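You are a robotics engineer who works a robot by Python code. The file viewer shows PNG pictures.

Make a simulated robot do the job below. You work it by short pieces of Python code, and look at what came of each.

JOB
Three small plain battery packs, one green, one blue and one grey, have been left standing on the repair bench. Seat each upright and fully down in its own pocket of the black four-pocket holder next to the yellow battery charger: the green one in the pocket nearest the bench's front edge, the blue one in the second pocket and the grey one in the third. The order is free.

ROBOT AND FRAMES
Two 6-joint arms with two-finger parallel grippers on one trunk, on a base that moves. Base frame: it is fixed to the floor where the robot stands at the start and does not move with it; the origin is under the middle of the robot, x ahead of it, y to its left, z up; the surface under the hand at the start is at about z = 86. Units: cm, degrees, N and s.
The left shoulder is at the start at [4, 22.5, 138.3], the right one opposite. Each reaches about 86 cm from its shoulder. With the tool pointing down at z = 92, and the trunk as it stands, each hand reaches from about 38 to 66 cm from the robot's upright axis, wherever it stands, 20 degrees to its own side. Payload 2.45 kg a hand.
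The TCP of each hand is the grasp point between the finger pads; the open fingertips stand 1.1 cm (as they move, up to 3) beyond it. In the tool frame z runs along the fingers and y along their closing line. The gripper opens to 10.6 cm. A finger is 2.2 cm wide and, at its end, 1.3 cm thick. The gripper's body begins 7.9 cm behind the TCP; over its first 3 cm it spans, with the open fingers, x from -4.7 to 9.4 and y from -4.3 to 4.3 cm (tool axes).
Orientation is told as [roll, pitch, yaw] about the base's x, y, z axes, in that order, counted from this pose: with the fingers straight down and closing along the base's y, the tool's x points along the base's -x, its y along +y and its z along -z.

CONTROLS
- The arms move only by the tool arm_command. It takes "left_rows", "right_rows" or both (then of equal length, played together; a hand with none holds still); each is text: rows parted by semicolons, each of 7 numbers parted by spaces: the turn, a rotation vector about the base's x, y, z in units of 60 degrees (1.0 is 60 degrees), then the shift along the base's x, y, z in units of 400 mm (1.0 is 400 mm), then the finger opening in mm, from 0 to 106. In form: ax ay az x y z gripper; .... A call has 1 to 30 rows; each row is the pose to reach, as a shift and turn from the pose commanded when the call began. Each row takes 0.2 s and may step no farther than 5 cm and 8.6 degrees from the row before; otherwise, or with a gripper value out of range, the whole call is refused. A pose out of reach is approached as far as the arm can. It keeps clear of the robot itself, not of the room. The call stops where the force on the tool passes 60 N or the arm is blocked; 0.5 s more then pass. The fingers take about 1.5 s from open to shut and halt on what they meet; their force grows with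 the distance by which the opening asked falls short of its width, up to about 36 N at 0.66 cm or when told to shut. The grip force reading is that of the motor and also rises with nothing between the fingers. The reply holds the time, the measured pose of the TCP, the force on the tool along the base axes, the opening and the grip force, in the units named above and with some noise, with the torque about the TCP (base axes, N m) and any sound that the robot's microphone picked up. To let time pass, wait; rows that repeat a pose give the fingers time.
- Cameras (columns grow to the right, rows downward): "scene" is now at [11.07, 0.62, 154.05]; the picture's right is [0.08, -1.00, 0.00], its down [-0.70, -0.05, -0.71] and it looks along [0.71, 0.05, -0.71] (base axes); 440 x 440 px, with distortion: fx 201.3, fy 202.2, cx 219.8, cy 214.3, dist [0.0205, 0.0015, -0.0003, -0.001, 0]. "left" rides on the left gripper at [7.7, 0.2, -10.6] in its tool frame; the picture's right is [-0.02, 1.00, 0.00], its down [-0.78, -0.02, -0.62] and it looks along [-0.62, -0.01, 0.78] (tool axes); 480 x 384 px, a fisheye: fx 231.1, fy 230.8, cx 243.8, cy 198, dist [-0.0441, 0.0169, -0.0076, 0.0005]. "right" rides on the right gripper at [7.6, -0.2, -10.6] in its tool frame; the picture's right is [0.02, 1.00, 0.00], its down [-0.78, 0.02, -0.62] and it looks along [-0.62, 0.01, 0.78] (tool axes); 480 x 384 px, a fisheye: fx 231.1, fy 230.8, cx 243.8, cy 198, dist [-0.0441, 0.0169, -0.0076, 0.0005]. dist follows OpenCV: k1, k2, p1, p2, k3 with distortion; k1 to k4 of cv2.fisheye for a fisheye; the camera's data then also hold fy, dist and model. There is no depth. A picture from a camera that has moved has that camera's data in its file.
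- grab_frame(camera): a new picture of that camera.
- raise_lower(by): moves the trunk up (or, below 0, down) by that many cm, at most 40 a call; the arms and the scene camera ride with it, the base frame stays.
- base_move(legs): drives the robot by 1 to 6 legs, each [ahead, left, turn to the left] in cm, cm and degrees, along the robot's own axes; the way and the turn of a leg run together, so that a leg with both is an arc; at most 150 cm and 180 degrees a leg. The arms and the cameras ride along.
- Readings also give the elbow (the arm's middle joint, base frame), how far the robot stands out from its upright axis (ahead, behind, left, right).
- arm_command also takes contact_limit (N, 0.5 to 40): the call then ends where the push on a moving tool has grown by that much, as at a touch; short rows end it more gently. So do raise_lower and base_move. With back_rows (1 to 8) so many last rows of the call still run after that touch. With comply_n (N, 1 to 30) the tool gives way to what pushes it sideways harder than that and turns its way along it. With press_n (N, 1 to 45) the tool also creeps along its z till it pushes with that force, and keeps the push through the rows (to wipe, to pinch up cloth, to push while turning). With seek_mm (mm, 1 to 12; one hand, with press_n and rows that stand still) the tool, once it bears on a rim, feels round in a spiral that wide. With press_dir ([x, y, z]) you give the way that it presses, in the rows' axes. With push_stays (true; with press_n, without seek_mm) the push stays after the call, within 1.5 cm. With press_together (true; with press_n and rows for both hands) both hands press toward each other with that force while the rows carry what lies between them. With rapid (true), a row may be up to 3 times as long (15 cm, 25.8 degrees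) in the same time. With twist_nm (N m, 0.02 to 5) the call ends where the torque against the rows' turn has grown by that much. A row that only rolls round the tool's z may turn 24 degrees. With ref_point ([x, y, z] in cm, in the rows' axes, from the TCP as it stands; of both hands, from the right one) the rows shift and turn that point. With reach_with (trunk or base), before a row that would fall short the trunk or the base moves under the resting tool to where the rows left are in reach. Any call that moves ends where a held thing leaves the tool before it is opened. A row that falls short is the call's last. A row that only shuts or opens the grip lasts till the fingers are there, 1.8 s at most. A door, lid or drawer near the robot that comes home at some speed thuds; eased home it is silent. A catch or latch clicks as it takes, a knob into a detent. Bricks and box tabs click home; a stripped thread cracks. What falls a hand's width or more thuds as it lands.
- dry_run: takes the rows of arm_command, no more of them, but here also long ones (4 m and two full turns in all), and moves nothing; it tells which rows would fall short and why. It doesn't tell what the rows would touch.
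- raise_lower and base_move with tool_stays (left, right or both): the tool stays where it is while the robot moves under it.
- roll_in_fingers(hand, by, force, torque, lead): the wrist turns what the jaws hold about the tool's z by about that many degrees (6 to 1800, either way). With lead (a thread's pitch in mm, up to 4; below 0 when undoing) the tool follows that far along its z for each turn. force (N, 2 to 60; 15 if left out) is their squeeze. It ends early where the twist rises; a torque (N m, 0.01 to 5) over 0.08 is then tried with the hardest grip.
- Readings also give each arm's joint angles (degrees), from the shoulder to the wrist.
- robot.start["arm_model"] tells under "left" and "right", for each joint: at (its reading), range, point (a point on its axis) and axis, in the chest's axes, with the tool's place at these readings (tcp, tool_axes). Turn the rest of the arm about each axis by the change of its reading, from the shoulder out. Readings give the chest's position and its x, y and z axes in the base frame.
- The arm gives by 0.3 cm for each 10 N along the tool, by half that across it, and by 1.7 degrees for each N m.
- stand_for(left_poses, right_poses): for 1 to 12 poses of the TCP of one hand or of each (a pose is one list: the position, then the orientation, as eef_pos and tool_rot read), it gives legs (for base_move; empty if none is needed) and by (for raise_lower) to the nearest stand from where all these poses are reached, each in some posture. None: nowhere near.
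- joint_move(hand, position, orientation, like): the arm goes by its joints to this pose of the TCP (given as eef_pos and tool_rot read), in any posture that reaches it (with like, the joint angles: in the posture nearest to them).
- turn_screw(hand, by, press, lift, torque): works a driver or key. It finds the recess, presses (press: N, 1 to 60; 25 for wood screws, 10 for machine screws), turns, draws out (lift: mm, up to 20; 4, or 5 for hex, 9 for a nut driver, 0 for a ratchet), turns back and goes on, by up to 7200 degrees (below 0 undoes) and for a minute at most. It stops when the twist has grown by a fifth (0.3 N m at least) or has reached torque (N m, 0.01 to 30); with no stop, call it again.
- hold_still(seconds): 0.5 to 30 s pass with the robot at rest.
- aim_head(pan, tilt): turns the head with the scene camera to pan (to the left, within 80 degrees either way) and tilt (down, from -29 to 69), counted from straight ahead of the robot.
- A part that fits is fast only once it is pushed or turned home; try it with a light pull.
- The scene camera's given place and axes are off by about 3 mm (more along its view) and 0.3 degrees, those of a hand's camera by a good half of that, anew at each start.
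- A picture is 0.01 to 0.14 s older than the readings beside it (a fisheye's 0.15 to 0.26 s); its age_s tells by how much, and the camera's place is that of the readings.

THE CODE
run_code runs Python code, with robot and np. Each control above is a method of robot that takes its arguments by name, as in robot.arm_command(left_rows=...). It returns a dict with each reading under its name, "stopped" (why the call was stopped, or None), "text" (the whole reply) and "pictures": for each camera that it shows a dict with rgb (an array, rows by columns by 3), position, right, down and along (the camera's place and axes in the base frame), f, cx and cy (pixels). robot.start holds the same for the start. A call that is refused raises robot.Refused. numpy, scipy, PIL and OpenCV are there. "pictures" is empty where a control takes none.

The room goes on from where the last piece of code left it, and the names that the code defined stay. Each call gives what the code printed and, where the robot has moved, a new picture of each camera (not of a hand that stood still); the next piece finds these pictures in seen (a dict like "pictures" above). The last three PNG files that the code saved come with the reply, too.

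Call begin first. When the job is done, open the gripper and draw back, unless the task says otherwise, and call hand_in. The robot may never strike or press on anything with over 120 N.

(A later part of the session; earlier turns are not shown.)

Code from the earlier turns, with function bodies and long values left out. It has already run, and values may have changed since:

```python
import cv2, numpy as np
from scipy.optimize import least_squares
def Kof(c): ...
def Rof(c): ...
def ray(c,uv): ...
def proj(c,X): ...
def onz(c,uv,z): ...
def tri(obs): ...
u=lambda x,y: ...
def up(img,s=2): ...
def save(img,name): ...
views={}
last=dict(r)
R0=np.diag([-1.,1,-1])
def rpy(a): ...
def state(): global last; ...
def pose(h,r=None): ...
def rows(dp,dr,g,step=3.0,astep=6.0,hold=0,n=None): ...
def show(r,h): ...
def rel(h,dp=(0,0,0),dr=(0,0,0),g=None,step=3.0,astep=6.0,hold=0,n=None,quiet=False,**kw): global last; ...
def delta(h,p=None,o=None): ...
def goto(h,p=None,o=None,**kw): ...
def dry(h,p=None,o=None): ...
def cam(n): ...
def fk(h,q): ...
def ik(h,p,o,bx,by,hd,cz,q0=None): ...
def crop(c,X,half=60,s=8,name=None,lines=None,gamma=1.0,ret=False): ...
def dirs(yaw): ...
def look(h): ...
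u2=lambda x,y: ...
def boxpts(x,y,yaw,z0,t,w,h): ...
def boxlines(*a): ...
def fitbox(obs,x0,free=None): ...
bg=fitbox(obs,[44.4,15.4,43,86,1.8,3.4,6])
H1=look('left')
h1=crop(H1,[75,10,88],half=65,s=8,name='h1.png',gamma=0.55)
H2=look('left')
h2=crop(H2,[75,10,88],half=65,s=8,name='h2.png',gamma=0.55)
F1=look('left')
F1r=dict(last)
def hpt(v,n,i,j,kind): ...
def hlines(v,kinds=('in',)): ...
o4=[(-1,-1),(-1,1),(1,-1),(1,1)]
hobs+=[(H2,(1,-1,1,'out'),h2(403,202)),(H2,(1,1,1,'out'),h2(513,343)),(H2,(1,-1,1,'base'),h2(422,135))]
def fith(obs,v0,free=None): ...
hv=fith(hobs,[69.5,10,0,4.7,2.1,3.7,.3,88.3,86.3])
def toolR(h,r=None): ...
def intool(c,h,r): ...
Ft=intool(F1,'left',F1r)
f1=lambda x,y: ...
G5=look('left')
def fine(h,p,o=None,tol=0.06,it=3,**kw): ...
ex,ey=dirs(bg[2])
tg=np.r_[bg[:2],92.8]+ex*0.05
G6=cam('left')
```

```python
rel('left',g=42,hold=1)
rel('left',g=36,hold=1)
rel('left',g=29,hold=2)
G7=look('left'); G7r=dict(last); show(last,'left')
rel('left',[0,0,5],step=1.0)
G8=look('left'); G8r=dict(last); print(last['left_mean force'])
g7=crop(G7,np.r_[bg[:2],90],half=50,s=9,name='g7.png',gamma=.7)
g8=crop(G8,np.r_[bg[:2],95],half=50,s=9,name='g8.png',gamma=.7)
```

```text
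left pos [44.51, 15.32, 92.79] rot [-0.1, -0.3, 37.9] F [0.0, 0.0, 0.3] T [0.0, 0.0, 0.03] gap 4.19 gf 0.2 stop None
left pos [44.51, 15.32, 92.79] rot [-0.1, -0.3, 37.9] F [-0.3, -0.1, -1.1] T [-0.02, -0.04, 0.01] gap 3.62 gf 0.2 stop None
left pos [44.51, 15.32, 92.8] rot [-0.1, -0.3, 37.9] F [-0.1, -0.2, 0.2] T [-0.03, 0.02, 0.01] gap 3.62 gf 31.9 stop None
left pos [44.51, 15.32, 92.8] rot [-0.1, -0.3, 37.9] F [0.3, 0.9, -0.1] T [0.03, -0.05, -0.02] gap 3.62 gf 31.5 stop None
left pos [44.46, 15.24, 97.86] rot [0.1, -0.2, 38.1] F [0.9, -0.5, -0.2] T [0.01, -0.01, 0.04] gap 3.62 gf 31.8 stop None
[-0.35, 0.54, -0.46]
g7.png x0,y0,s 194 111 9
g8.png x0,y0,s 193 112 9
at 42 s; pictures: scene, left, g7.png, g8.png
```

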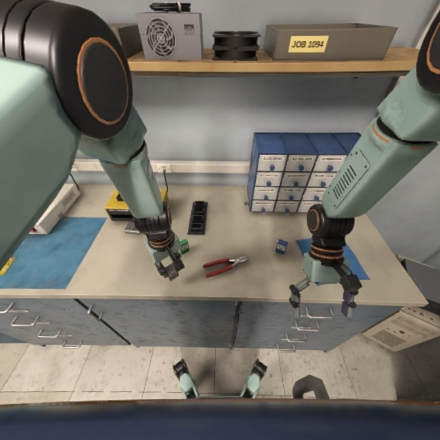

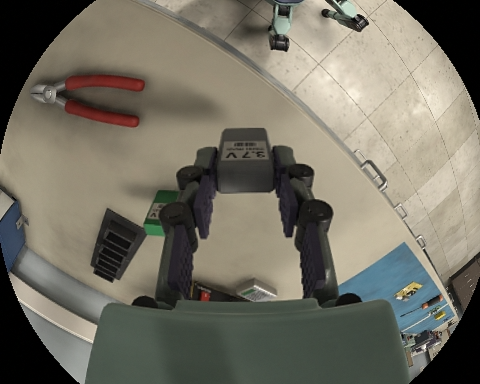

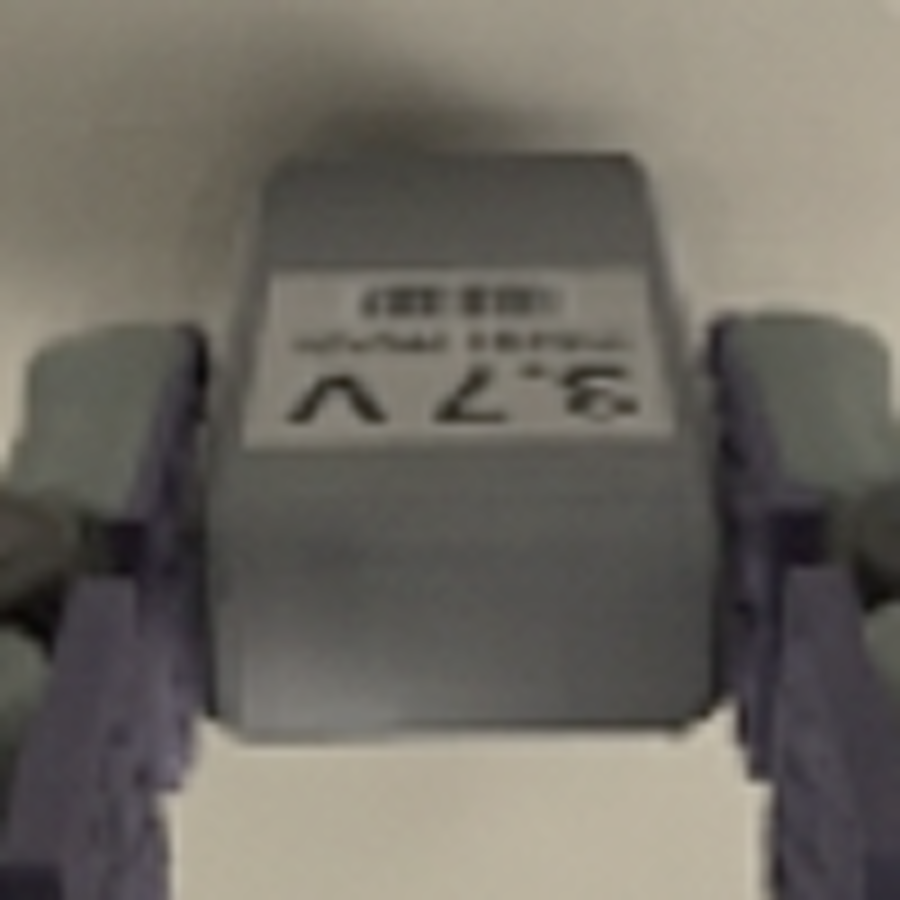

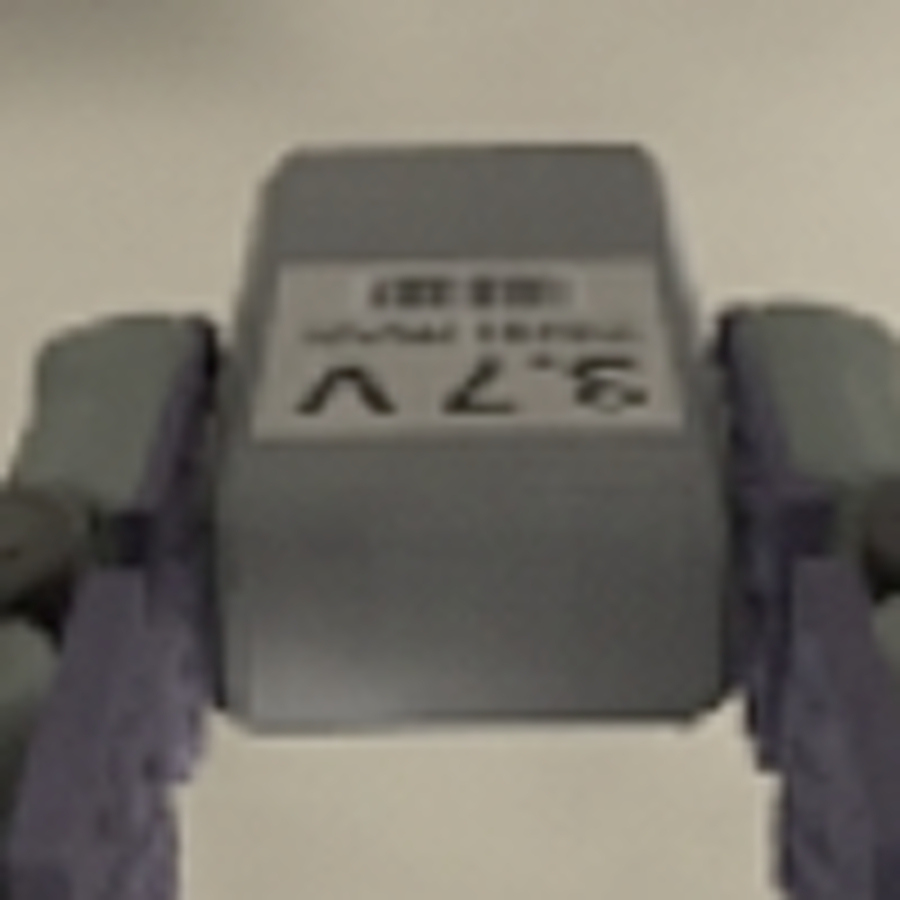

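```python
goto('left',[46,24,108],[0,0,38])
print(onz(views['c'],[u2(55,55),u2(0,215)],86))
r=robot.aim_head(pan=80,tilt=30); c=cam('scene'); save(up(c['rgb']),'va.png'); Va=c
r=robot.aim_head(pan=0,tilt=45)
goto('right',[30,-24,106],[0,50,-25])
c=look('right'); save(up(c['rgb'],2),'r.png'); Rc=c
```

```text
left pos [46.05, 24.14, 107.79] rot [0.1, -0.1, 38.1] F [0.5, -0.1, -0.7] T [-0.02, -0.01, -0.02] gap 3.62 gf 32.2 stop None
[[-71.65 286.37  86.  ]
 [-71.94 156.15  86.  ]]
right pos [30.12, -24.04, 105.83] rot [0.0, 50.3, -25.3] F [0.6, -0.6, 0.4] T [0.01, -0.01, 0.0] gap 10.6 gf 0.0 stop None
at 50 s; pictures: scene, right, left, va.png, r.png
```

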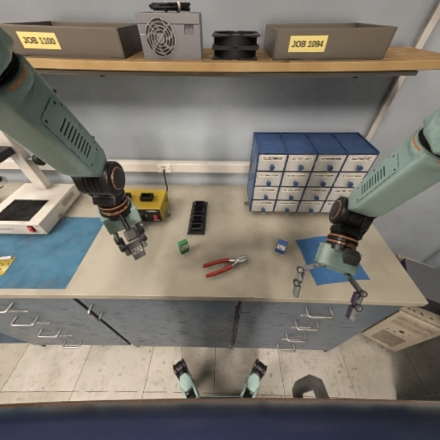

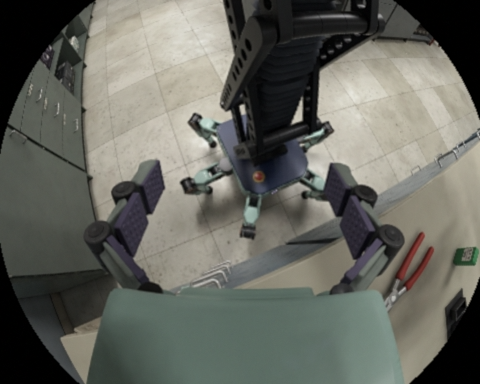

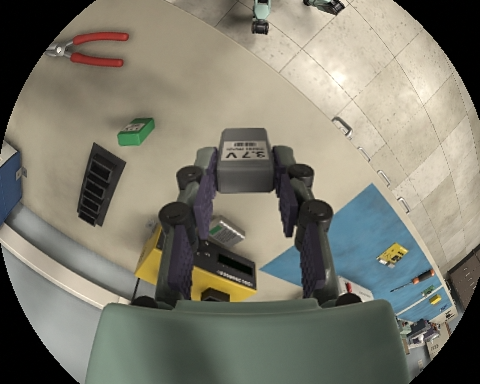

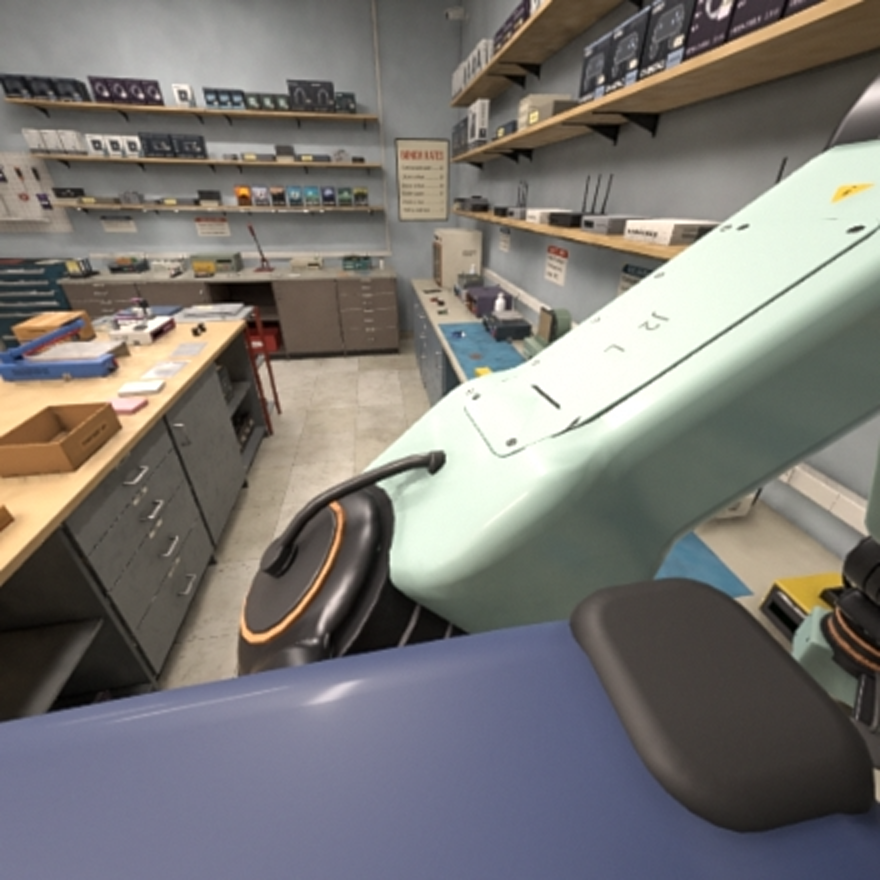

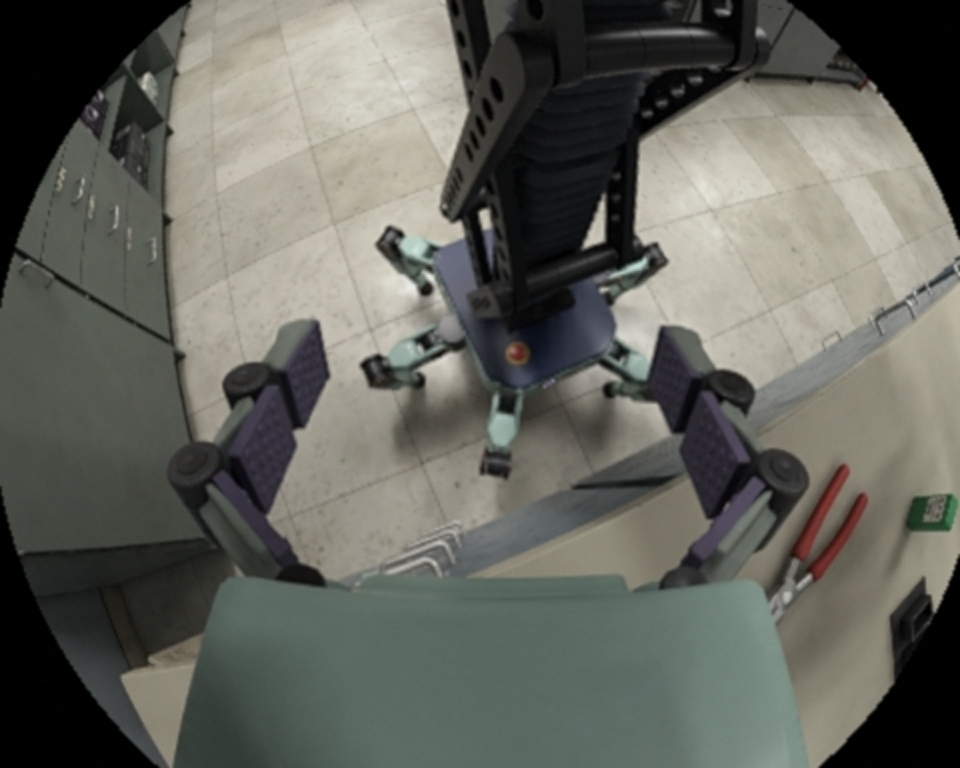

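```python
goto('right',[38,-24,108],[0,0,0])
def base_to(x,y,hd=None,**kw):
    global last
    bx,by,bh=last['robot x, y, heading']; a=np.radians(bh); dx,dy=x-bx,y-by
    last=robot.base_move(legs=[[float(dx*np.cos(a)+dy*np.sin(a)),float(-dx*np.sin(a)+dy*np.cos(a)),0.0 if hd is None else float(hd-bh)]],**kw)
    print('base',last['robot x, y, heading'],last['stopped'],last['chest position'],last['stands out'])
base_to(-10,0)
last=robot.base_move(legs=[[0,0,-60]]); print(last['robot x, y, heading'],last['stopped'])
base_to(-10,28)
print(last['text'])
```

```text
right pos [37.94, -24.12, 107.99] rot [0.1, -0.2, 0.0] F [0.1, 0.7, -0.1] T [-0.02, -0.01, 0.0] gap 10.6 gf 0.1 stop None
base [-9.89, -0.45, 0.1] None [-9.93, -0.3, 138.29] [50.9, 33.6, 38.9, 39.0]
[-10.2, -0.2, -60.2] None
base [-10.23, 27.86, -60.2] None [-10.34, 27.54, 138.25] [50.8, 33.6, 38.9, 39.0]
time: 67.7
left_eef_pos: [33.63, -0.31, 107.79]
left_tool_rot: [0.1, -0.1, -22.1]
left_force: [0.7, -1.1, -0.1]
left_ft_torque: [0.02, -0.02, 0.0]
left_finger_gap: 3.62
left_grip_force: 31.6
left_joint angles: [130.4, 3.6, 0.0, 106.8, -5.8, -23.6, 40.6]
left_elbow: [25.93, 13.08, 157.01]
right_eef_pos: [-12.26, -17.2, 107.92]
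right_tool_rot: [0.2, -0.1, -60.0]
right_force: [0.1, -0.3, 0.0]
right_ft_torque: [-0.01, -0.02, 0.02]
right_finger_gap: 10.6
right_grip_force: 0.0
right_joint angles: [136.8, 5.5, 0.0, 125.0, -18.7, -12.2, 14.5]
right_elbow: [-18.11, -9.48, 159.84]
trunk travel left (down, up): [-49.5, 1.0]
robot x, y, heading: [-10.23, 27.86, -60.2]
stands out: [50.8, 33.6, 38.9, 39.0]
chest position: [-10.34, 27.54, 138.25]
chest axes: [[0.4991, -0.8665, -0.0004], [0.8665, 0.4991, 0.0013], [-0.0009, -0.001, 1.0]]
head pan, tilt: [-0.1, 45.0]
at 68 s; pictures: scene, right, left
```

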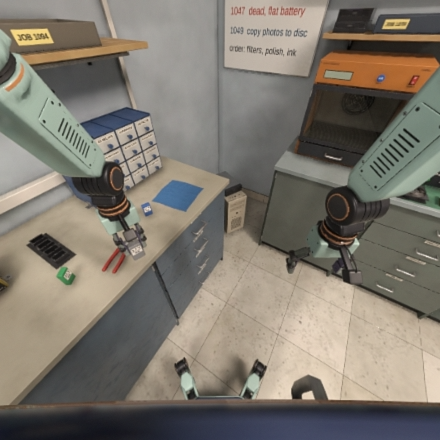

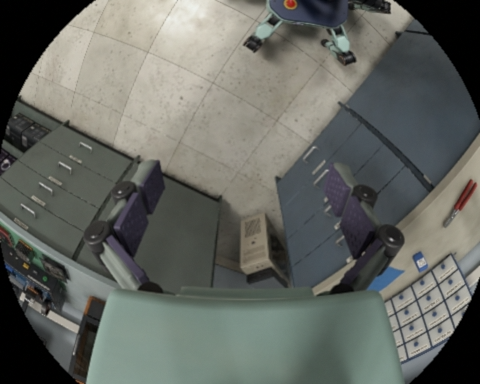

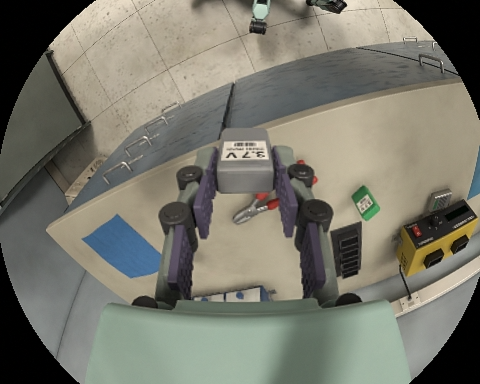

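```python
goto('left',[46,-4,109],[0,0,-10])
last=robot.raise_lower(by=-15,tool_stays='left'); print(last['text'])
last=robot.aim_head(pan=45,tilt=40)
for st in [(1,27,-60,123),(1,25,-60,123)]:
    print(st)
    for p,o in [([79.7,9.5,92.5],[0,0,0]),([79.7,9.5,99],[0,0,0]),([69.5,10,92.5],[0,0,0]),([69.5,10,102],[0,0,0]),([58,14,92],[0,0,45]),([58,14,100],[0,0,45]),([57.8,-24.4,92],[0,0,-20])]:
        print('  ',p,ik('left',p,o,*st))
```

```text
left pos [45.99, -3.84, 108.93] rot [-0.6, -0.1, -10.0] F [0.0, 0.0, -0.8] T [-0.01, -0.02, -0.02] gap 3.62 gf 32.1 stop None
time: 73.1
left_eef_pos: [46.05, -3.85, 108.85]
left_tool_rot: [-0.1, 0.2, -10.0]
left_force: [0.3, -0.2, -0.5]
left_ft_torque: [0.03, 0.0, -0.01]
left_finger_gap: 3.62
left_grip_force: 32.2
left_joint angles: [138.2, 14.9, 0.0, 79.5, -12.8, -58.5, 46.7]
left_elbow: [30.15, 19.45, 144.68]
right_eef_pos: [-12.07, -17.17, 92.9]
right_tool_rot: [0.1, -0.1, -60.0]
right_force: [-0.7, 0.3, 0.3]
right_ft_torque: [0.0, 0.01, -0.01]
right_finger_gap: 10.6
right_grip_force: 0.0
right_joint angles: [137.0, 5.5, 0.0, 124.9, -18.5, -12.4, 14.3]
right_elbow: [-18.24, -9.35, 144.81]
trunk travel left (down, up): [-34.5, 16.0]
robot x, y, heading: [-10.23, 27.89, -60.2]
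stands out: [60.1, 33.6, 38.9, 39.0]
chest position: [-10.33, 27.74, 123.31]
chest axes: [[0.4991, -0.8665, -0.0002], [0.8665, 0.4991, -0.0001], [0.0002, -0.0001, 1.0]]
head pan, tilt: [-0.1, 45.1]
(1, 27, -60, 123)
   [79.7, 9.5, 92.5] (array([100.,  37.,   0.,  32.,  -7., -66.,  26.]), 0.0, array([ 53.,  22., 124.]))
   [79.7, 9.5, 99] (array([110.,  38.,   0.,  37., -13., -69.,  28.]), 0.0, array([ 52.,  23., 129.]))
   [69.5, 10, 92.5] (array([125.,  42.,   0.,  77., -32., -45.,  48.]), 0.0, array([ 52.,  27., 134.]))
   [69.5, 10, 102] (array([139.,  43.,   0.,  79., -38., -57.,  51.]), 0.0, array([ 51.,  30., 139.]))
   [58, 14, 92] (array([142.,  54.,   0., 109., -69., -43., 128.]), 0.0, array([ 52.,  36., 136.]))
   [58, 14, 100] (array([157.,  58.,   0., 111., -68., -58., 126.]), 0.0, array([ 51.,  40., 138.]))
   [57.8, -24.4, 92] (array([ 87.,   1.,   0.,  11.,   0., -68.,  39.]), 3.3, array([ 39.,   7., 118.]))
(1, 25, -60, 123)
   [79.7, 9.5, 92.5] (array([104.,  40.,   0.,  39., -10., -62.,  26.]), 0.0, array([ 53.,  22., 126.]))
   [79.7, 9.5, 99] (array([114.,  41.,   0.,  43., -17., -67.,  28.]), 0.0, array([ 53.,  23., 130.]))
   [69.5, 10, 92.5] (array([128.,  46.,   0.,  80., -38., -45.,  50.]), 0.0, array([ 53.,  27., 135.]))
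   [69.5, 10, 102] (array([142.,  47.,   0.,  82., -43., -58.,  53.]), 0.0, array([ 51.,  31., 139.]))
   [58, 14, 92] (array([147.,  63.,   0., 111., -78., -49., 130.]), 0.0, array([ 53.,  38., 134.]))
   [58, 14, 100] (array([164.,  70.,   0., 113., -78., -68., 129.]), 0.0, array([ 52.,  43., 133.]))
   [57.8, -24.4, 92] (array([ 87.,   2.,   0.,  11.,   0., -71.,  38.]), 2.2, array([ 39.,   5., 118.]))
at 75 s; pictures: scene, right, left
```

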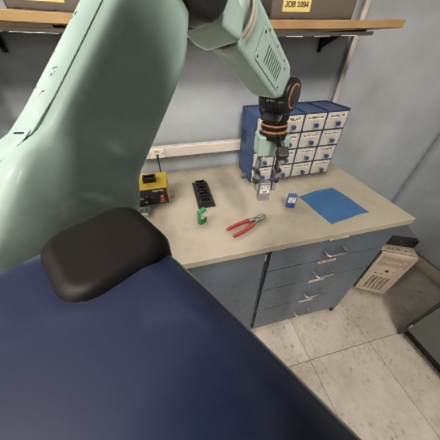

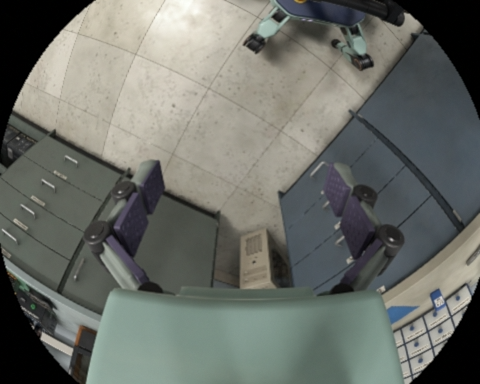

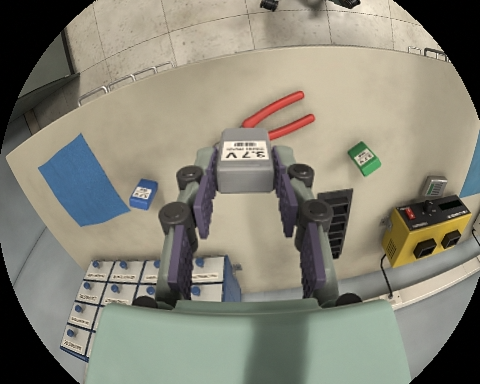

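```python
dry('right',[-6,-17,97],[0,60,-75])
goto('right',[-6,-17,97],[0,60,-75])
c=look('right'); save(up(c['rgb'],2),'r.png'); Rd=c
base_to(-4,26)
c=look('right'); save(up(c['rgb'],2),'r2.png'); Re=c
```

```text
every row is in reach
right pos [-6.06, -16.98, 97.19] rot [-0.3, 59.8, -75.2] F [-0.5, -0.1, -0.8] T [0.01, 0.04, -0.01] gap 10.6 gf 0.1 stop None
base [-3.69, 25.86, -60.0] None [-3.83, 25.59, 123.18] [64.7, 33.4, 38.8, 39.0]
at 81 s; pictures: scene, right, left, r.png, r2.png
```

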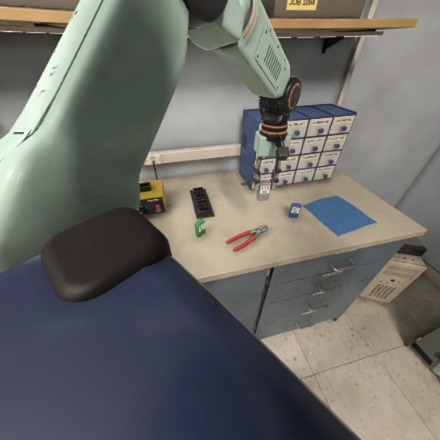

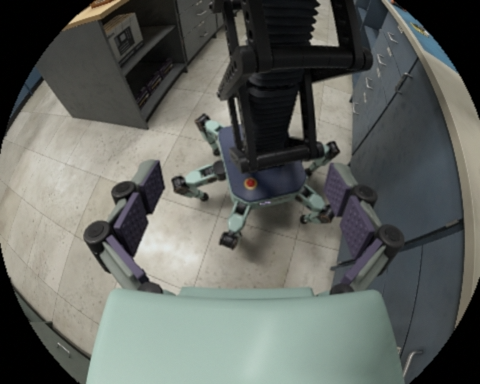

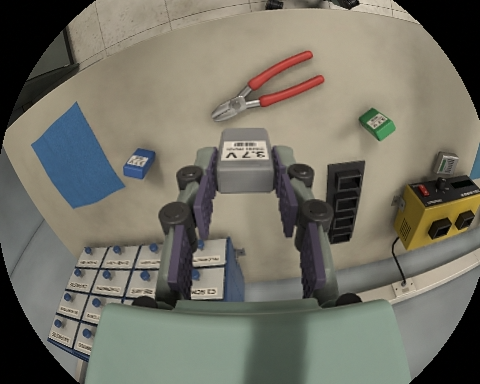

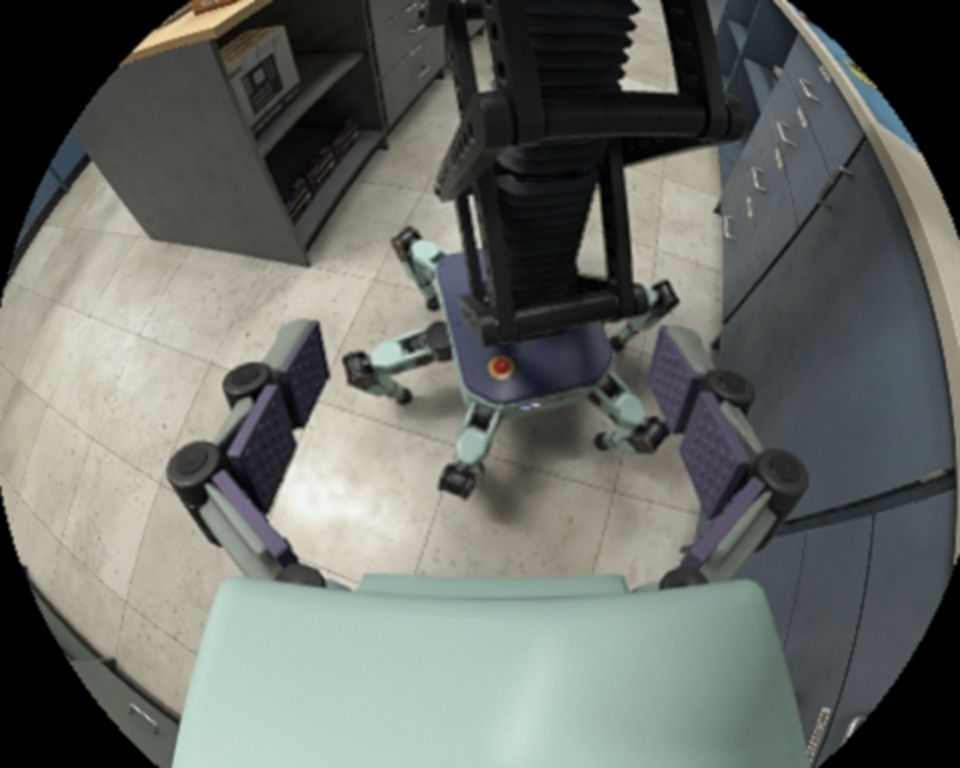

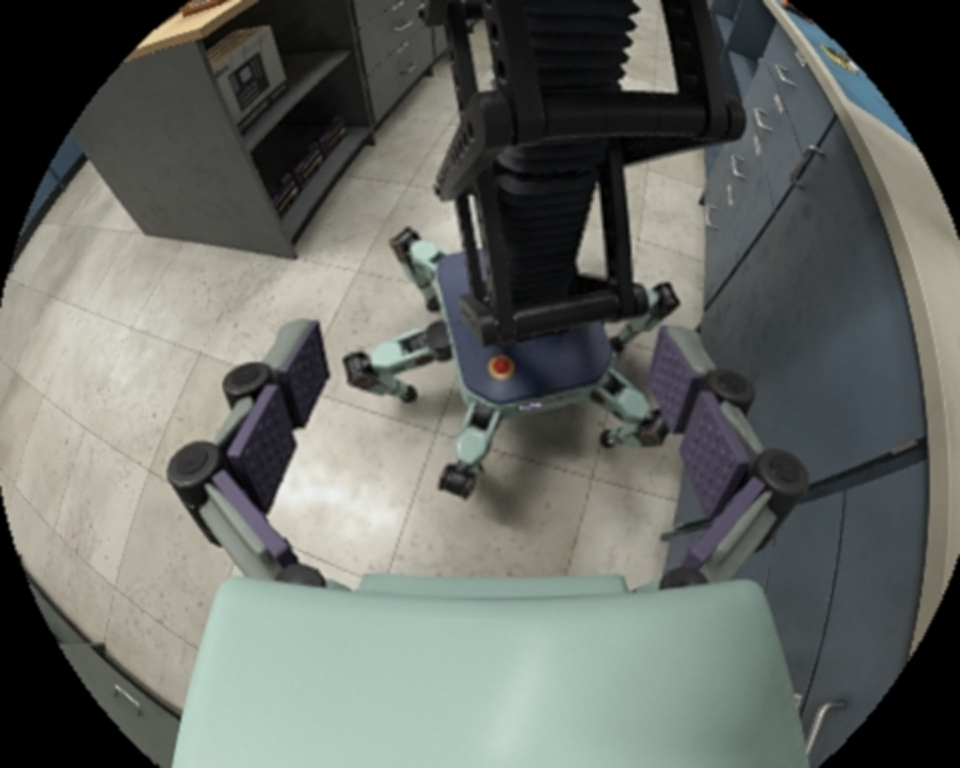

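```python
base_to(1,25.5)
dry('left',[62,5,104],[0,0,-1.5])
goto('left',[62,5,104],[0,0,-1.5])
dry('left',[72,17,99],[0,0,-1.5])
dry('left',[79.6,9.5,98],[0,0,-1.5])
dry('left',[79.6,9.5,92.5],[0,0,-1.5])
H3=look('left'); h3=crop(H3,[75,10,88],half=65,s=8,name='h3.png',gamma=0.55,lines=hlines(hv))
print(last['text'])
```

```text
base [0.5, 25.4, -60.0] None [0.74, 25.41, 123.32] [64.6, 33.6, 38.9, 39.0]
every row is in reach
left pos [62.09, 5.11, 103.92] rot [-0.1, 0.1, -1.6] F [0.2, 0.5, -0.9] T [-0.02, 0.0, -0.01] gap 3.62 gf 32.5 stop None
every row is in reach
every row is in reach
every row is in reach
h3.png x0,y0,s 217 129 8
time: 85.6
left_eef_pos: [62.05, 5.06, 103.8]
left_tool_rot: [0.0, 0.1, -1.6]
left_force: [-0.7, -0.5, -0.6]
left_mean force: [0.02, 0.13, -1.11]
left_ft_torque: [0.0, 0.02, 0.01]
left_finger_gap: 3.62
left_grip_force: 32.2
left_joint angles: [144.3, 36.8, 0.0, 91.6, -37.3, -53.0, 59.7]
left_elbow: [47.55, 27.5, 142.51]
right_eef_pos: [4.78, -19.29, 97.04]
right_tool_rot: [-0.3, 59.8, -75.2]
right_force: [-0.6, -0.4, -0.7]
right_mean force: [-0.11, 0.06, 0.05]
right_ft_torque: [0.0, -0.02, -0.01]
right_finger_gap: 10.6
right_grip_force: 0.1
right_joint angles: [106.8, 1.0, 0.0, 65.7, 11.8, -99.9, 9.5]
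right_elbow: [-1.45, -17.2, 129.48]
trunk travel left (down, up): [-34.5, 16.0]
robot x, y, heading: [0.53, 25.4, -60.0]
stands out: [64.6, 33.6, 49.6, 39.0]
chest position: [0.64, 25.42, 123.27]
chest axes: [[0.4977, -0.8673, 0.0002], [0.8673, 0.4977, 0.0006], [-0.0006, -0.0001, 1.0]]
head pan, tilt: [44.9, 40.0]
at 86 s; pictures: scene, right, left, h3.png
```

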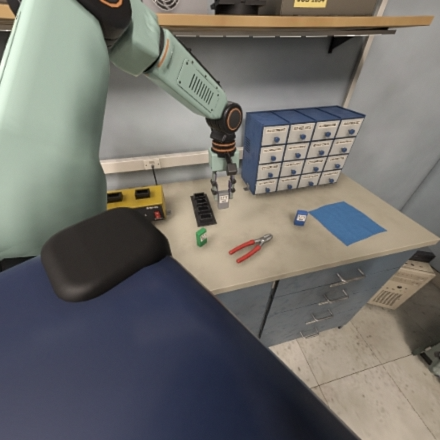

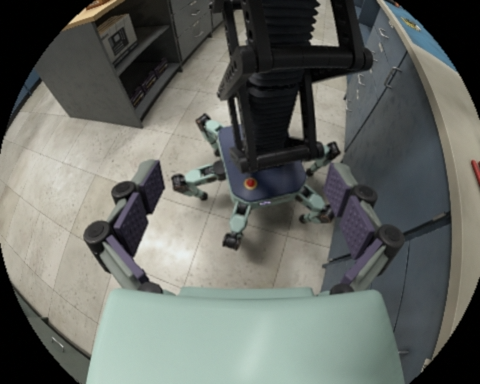

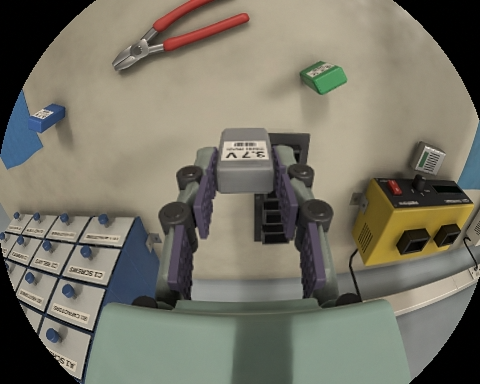

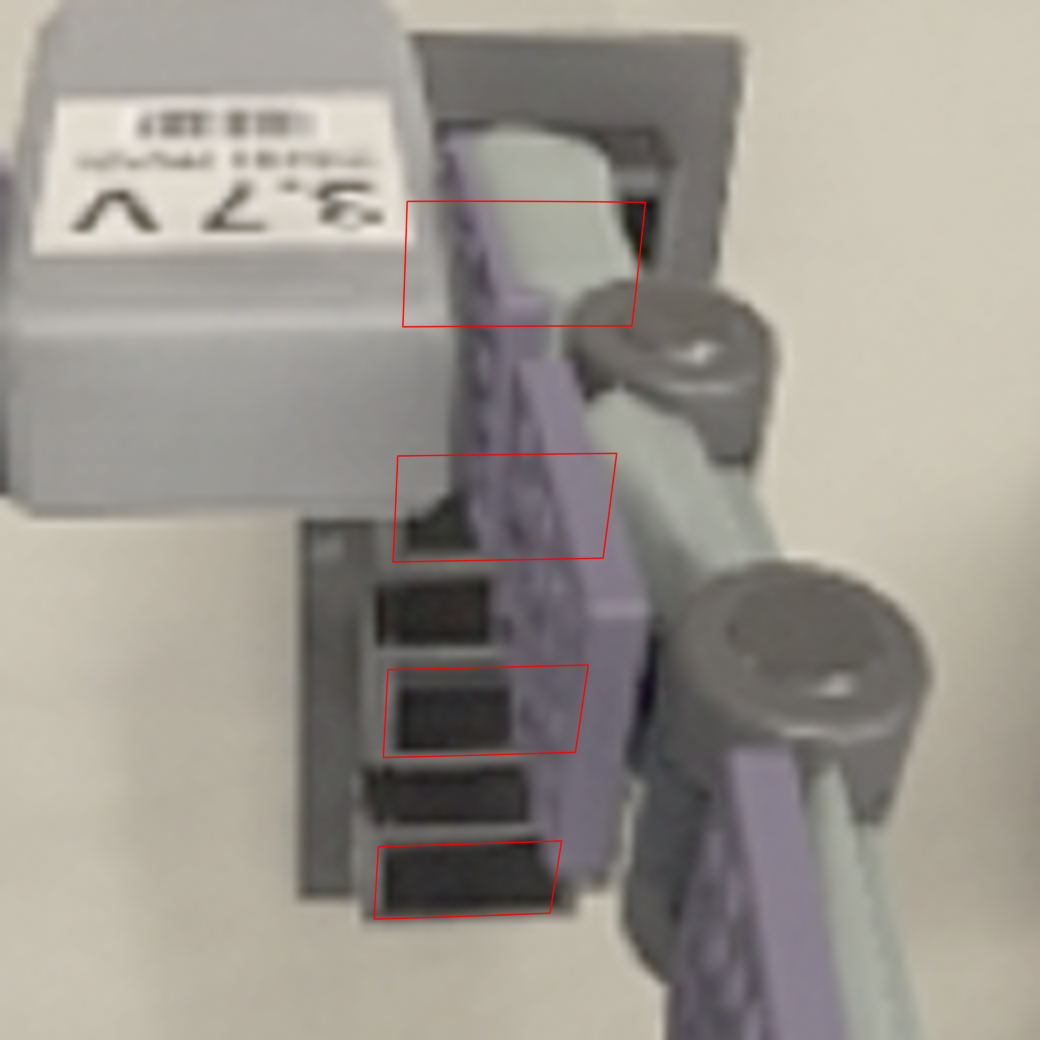

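```python
P3=hpt(hv,3,0,0,'in'); print(P3)
goto('left',[70,9.8,98],[0,0,-1.5]); H4=look('left'); h4=crop(H4,P3-[2,0,0],half=55,s=9,name='h4.png',gamma=0.55)
goto('left',[78,2,96.5],[0,0,-1.5]); H5=look('left'); h5=crop(H5,P3-[2,0,0],half=55,s=9,name='h5.png',gamma=0.55)
goto('left',[79.6,9.5,104],[0,0,-1.5]); H6=look('left'); h6=crop(H6,P3-[4,0,0],half=55,s=9,name='h6.png',gamma=0.55)
```

```text
[79.65  9.52 87.94]
left pos [69.88, 9.7, 98.29] rot [0.0, 0.1, -1.6] F [-0.1, 0.0, -0.4] T [0.02, 0.0, -0.01] gap 3.62 gf 31.8 stop None
h4.png x0,y0,s 190 134 9
left pos [77.86, 2.01, 96.34] rot [0.1, -0.3, -1.3] F [0.8, 0.6, -0.6] T [-0.01, -0.02, -0.01] gap 3.62 gf 32.2 stop None
h5.png x0,y0,s 272 73 9
left pos [79.43, 9.76, 104.62] rot [-0.1, 0.2, -1.8] F [-0.2, 0.3, 0.0] T [0.02, 0.02, 0.03] gap 3.62 gf 32.4 stop None
h6.png x0,y0,s 185 22 9
at 94 s; pictures: scene, left, h4.png, h5.png, h6.png
```

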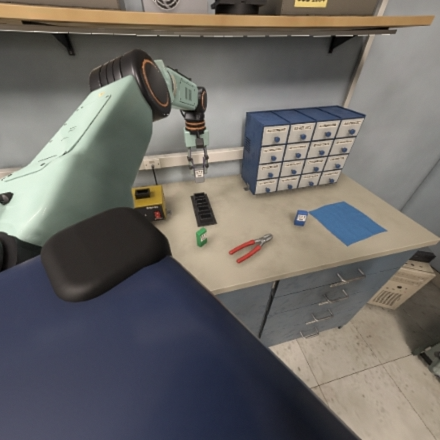

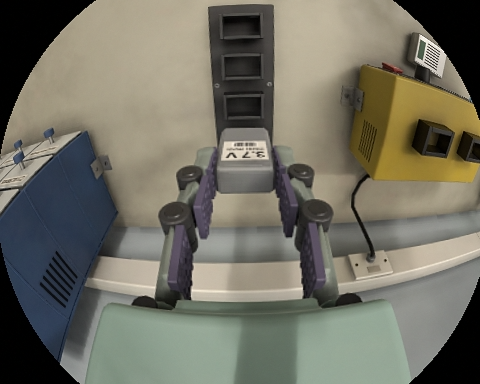

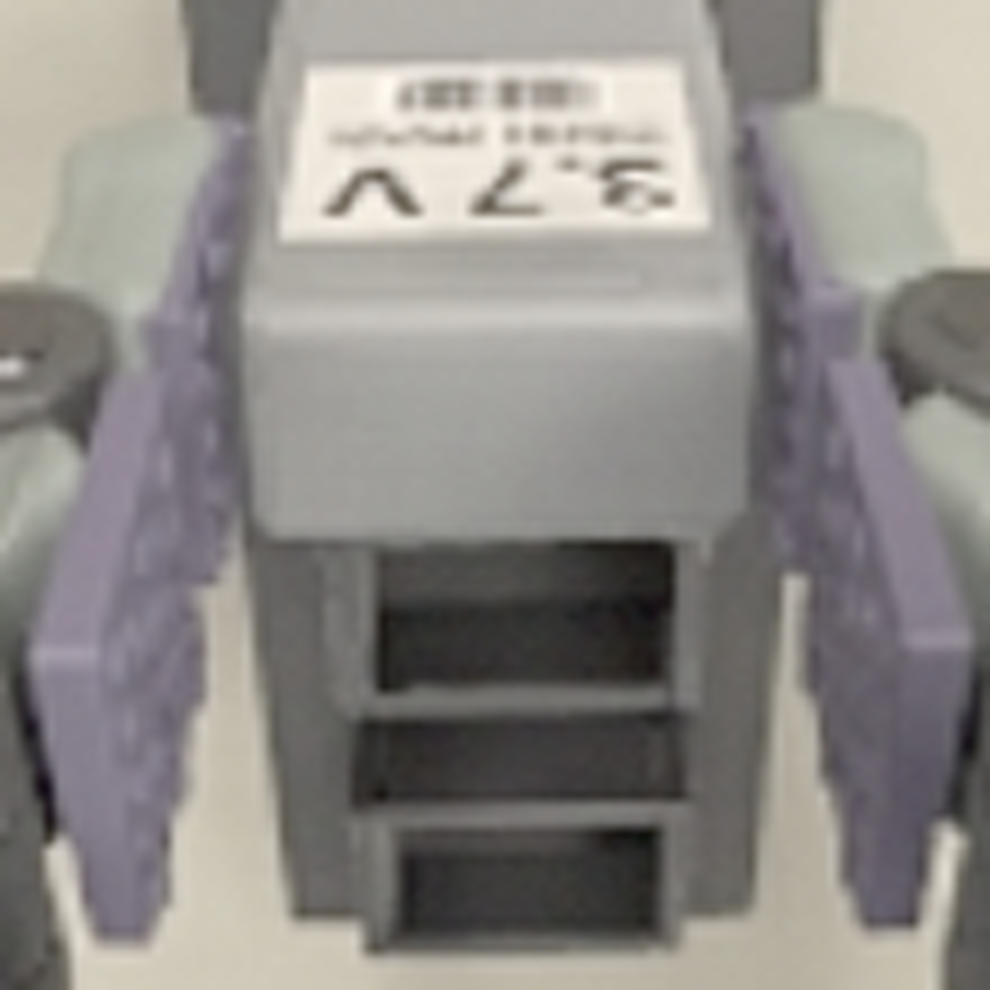

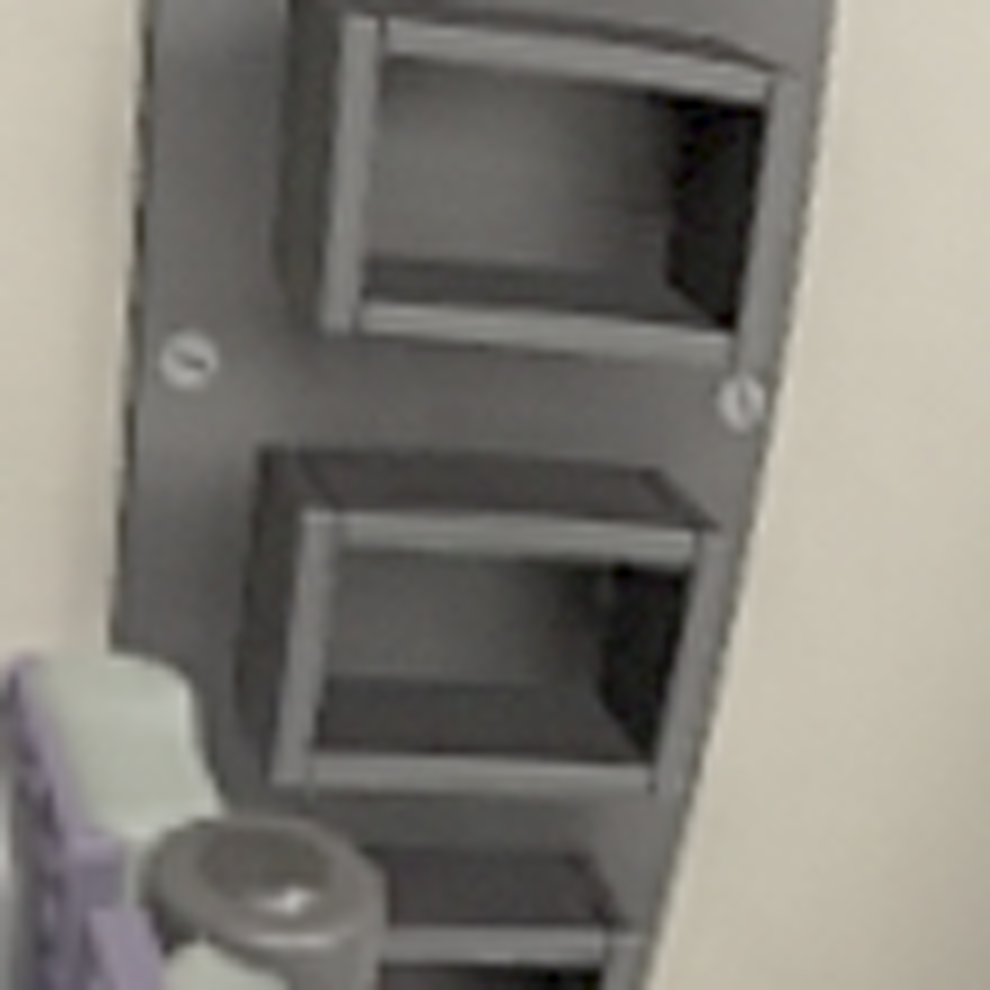

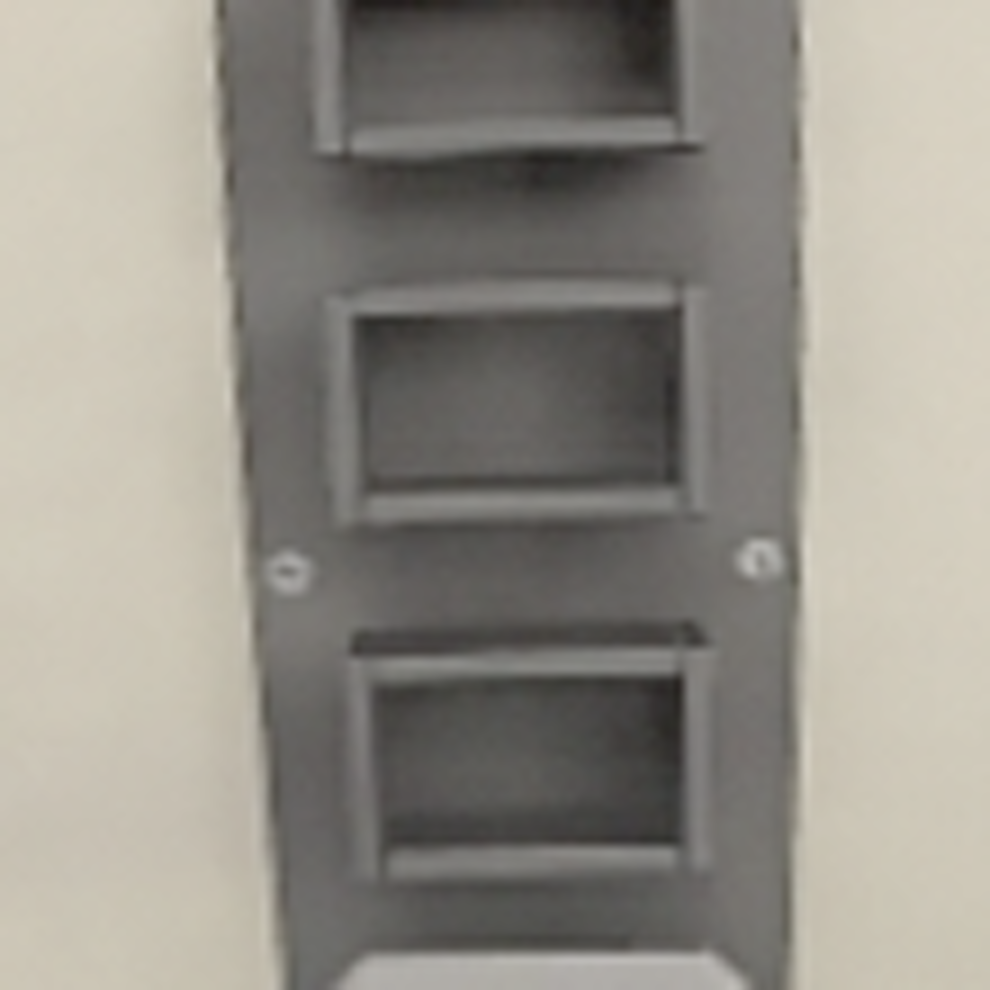

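```python
def ob(c,f,n,kind,pp): return [(c,(n,*ij,kind),f(*p)) for ij,p in zip(o4,pp) if p is not None]
hobs2=ob(H4,h4,3,'in',[None,None,(380,690),(672,686)])+ob(H4,h4,4,'in',[(394,828),(665,824),(402,935),(660,932)])+ob(H4,h4,4,'out',[(360,808),(690,803)])
hobs2+=ob(H5,h5,2,'in',[(380,54),(770,106),(360,302),(737,335)])+ob(H5,h5,3,'in',[(338,547),(695,562),(311,753),(655,763)])+ob(H5,h5,3,'out',[(305,510),(724,530),(274,783)])+ob(H5,h5,3,'base',[(258,448),(662,468)])+ob(H5,h5,2,'out',[(345,13),None,(322,332)])
hobs2+=ob(H6,h6,1,'in',[None,None,(345,122),(675,116)])+ob(H6,h6,2,'in',[(355,317),(680,308),(364,494),(680,486)])+ob(H6,h6,3,'in',[(374,683),(684,673),(385,851),(682,843)])
hv2=fith(hobs2,hv)
for c in (H4,H5,H6): fith([o for o in hobs2 if o[0] is c],hv2,[0,1,2])
print(hpt(hv2,3,0,0,'in'))
# pack in hand, using the grip picture on the bench (pack upright on the bench)
pobs=[(G7,(-1,-1,0),g7(262,158)),(G7,(-1,1,0),g7(648,152)),(G7,(1,-1,1),g7(215,742)),(G7,(1,1,1),g7(715,732))]
b7=fitbox(pobs,[44.5,15.3,38,85.9,1.9,3.62,6.15],[0,1,2,4,5])
p7=pose('left',G7r)[0]; ex,ey=dirs(38); d=b7[:2]-p7[:2]; print('pack from TCP',d@ex[:2],d@ey[:2],b7[3]-p7[2])
for i in range(4):
    state(); print(last['left_eef_pos'],last['left_tool_rot'],last['chest position'])
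```

```text
holder [69.26  9.95 -1.12  5.04  2.41  3.99  0.36 88.22 86.3 ] rms 0.40127830998700875
holder [69.29 10.07 -1.45  5.04  2.41  3.99  0.36 88.22 86.3 ] rms 0.4159964620408284
holder [69.29  9.97 -1.35  5.04  2.41  3.99  0.36 88.22 86.3 ] rms 0.3371390318527616
holder [69.21  9.97 -1.39  5.04  2.41  3.99  0.36 88.22 86.3 ] rms 0.13409709788804575
[79.35  9.75 88.22]
fit [44.58 15.42 38.1  85.9   1.89  3.46  6.15] rms 0.13299372191422784
pack from TCP 0.11136909556910825 0.03579071026673786 -6.8999999999999915
[79.46, 9.7, 104.52] [-0.1, 0.2, -1.8] [0.75, 25.47, 123.24]
[79.45, 9.7, 104.53] [-0.1, 0.2, -1.8] [0.74, 25.47, 123.24]
[79.44, 9.72, 104.54] [-0.1, 0.2, -1.8] [0.72, 25.48, 123.24]
[79.44, 9.73, 104.54] [-0.1, 0.2, -1.8] [0.72, 25.49, 123.24]
at 96 s; pictures: scene
```

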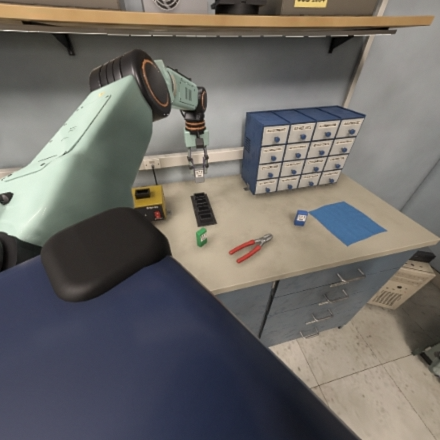

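```python
O=[-0.1,-0.3,-1.3]
T3=np.array([79.24,9.71,95.7])
goto('left',T3+[0,0,2.0],O,step=1.5,hold=2)
fine('left',T3+[0,0,1.0],O)
fine('left',T3,O)
A1=cam('left'); a1=crop(A1,hpt(hv2,3,-1,0,'in'),half=40,s=12,name='a1.png',gamma=.55)
crop(A1,hpt(hv2,3,-1,0,'in'),half=60,s=8,name='a2.png',gamma=.55,lines=hlines(hv2))
```

```text
left pos [79.18, 9.71, 97.69] rot [-0.1, -0.3, -1.3] F [-0.5, -0.1, -1.1] T [0.01, 0.02, 0.02] gap 3.62 gf 31.7 stop None
left pos [79.24, 9.76, 96.77] rot [-0.1, -0.3, -1.3] F [0.3, 0.6, -1.0] T [-0.01, -0.01, -0.01] gap 3.62 gf 31.8 stop None
left pos [79.14, 9.91, 95.63] rot [-0.1, -0.3, -1.3] F [0.3, -0.4, -0.8] T [-0.04, 0.01, 0.02] gap 3.62 gf 32.0 stop None
a1.png x0,y0,s 203 83 12
a2.png x0,y0,s 183 63 8
at 105 s; pictures: scene, left, a1.png, a2.png
```

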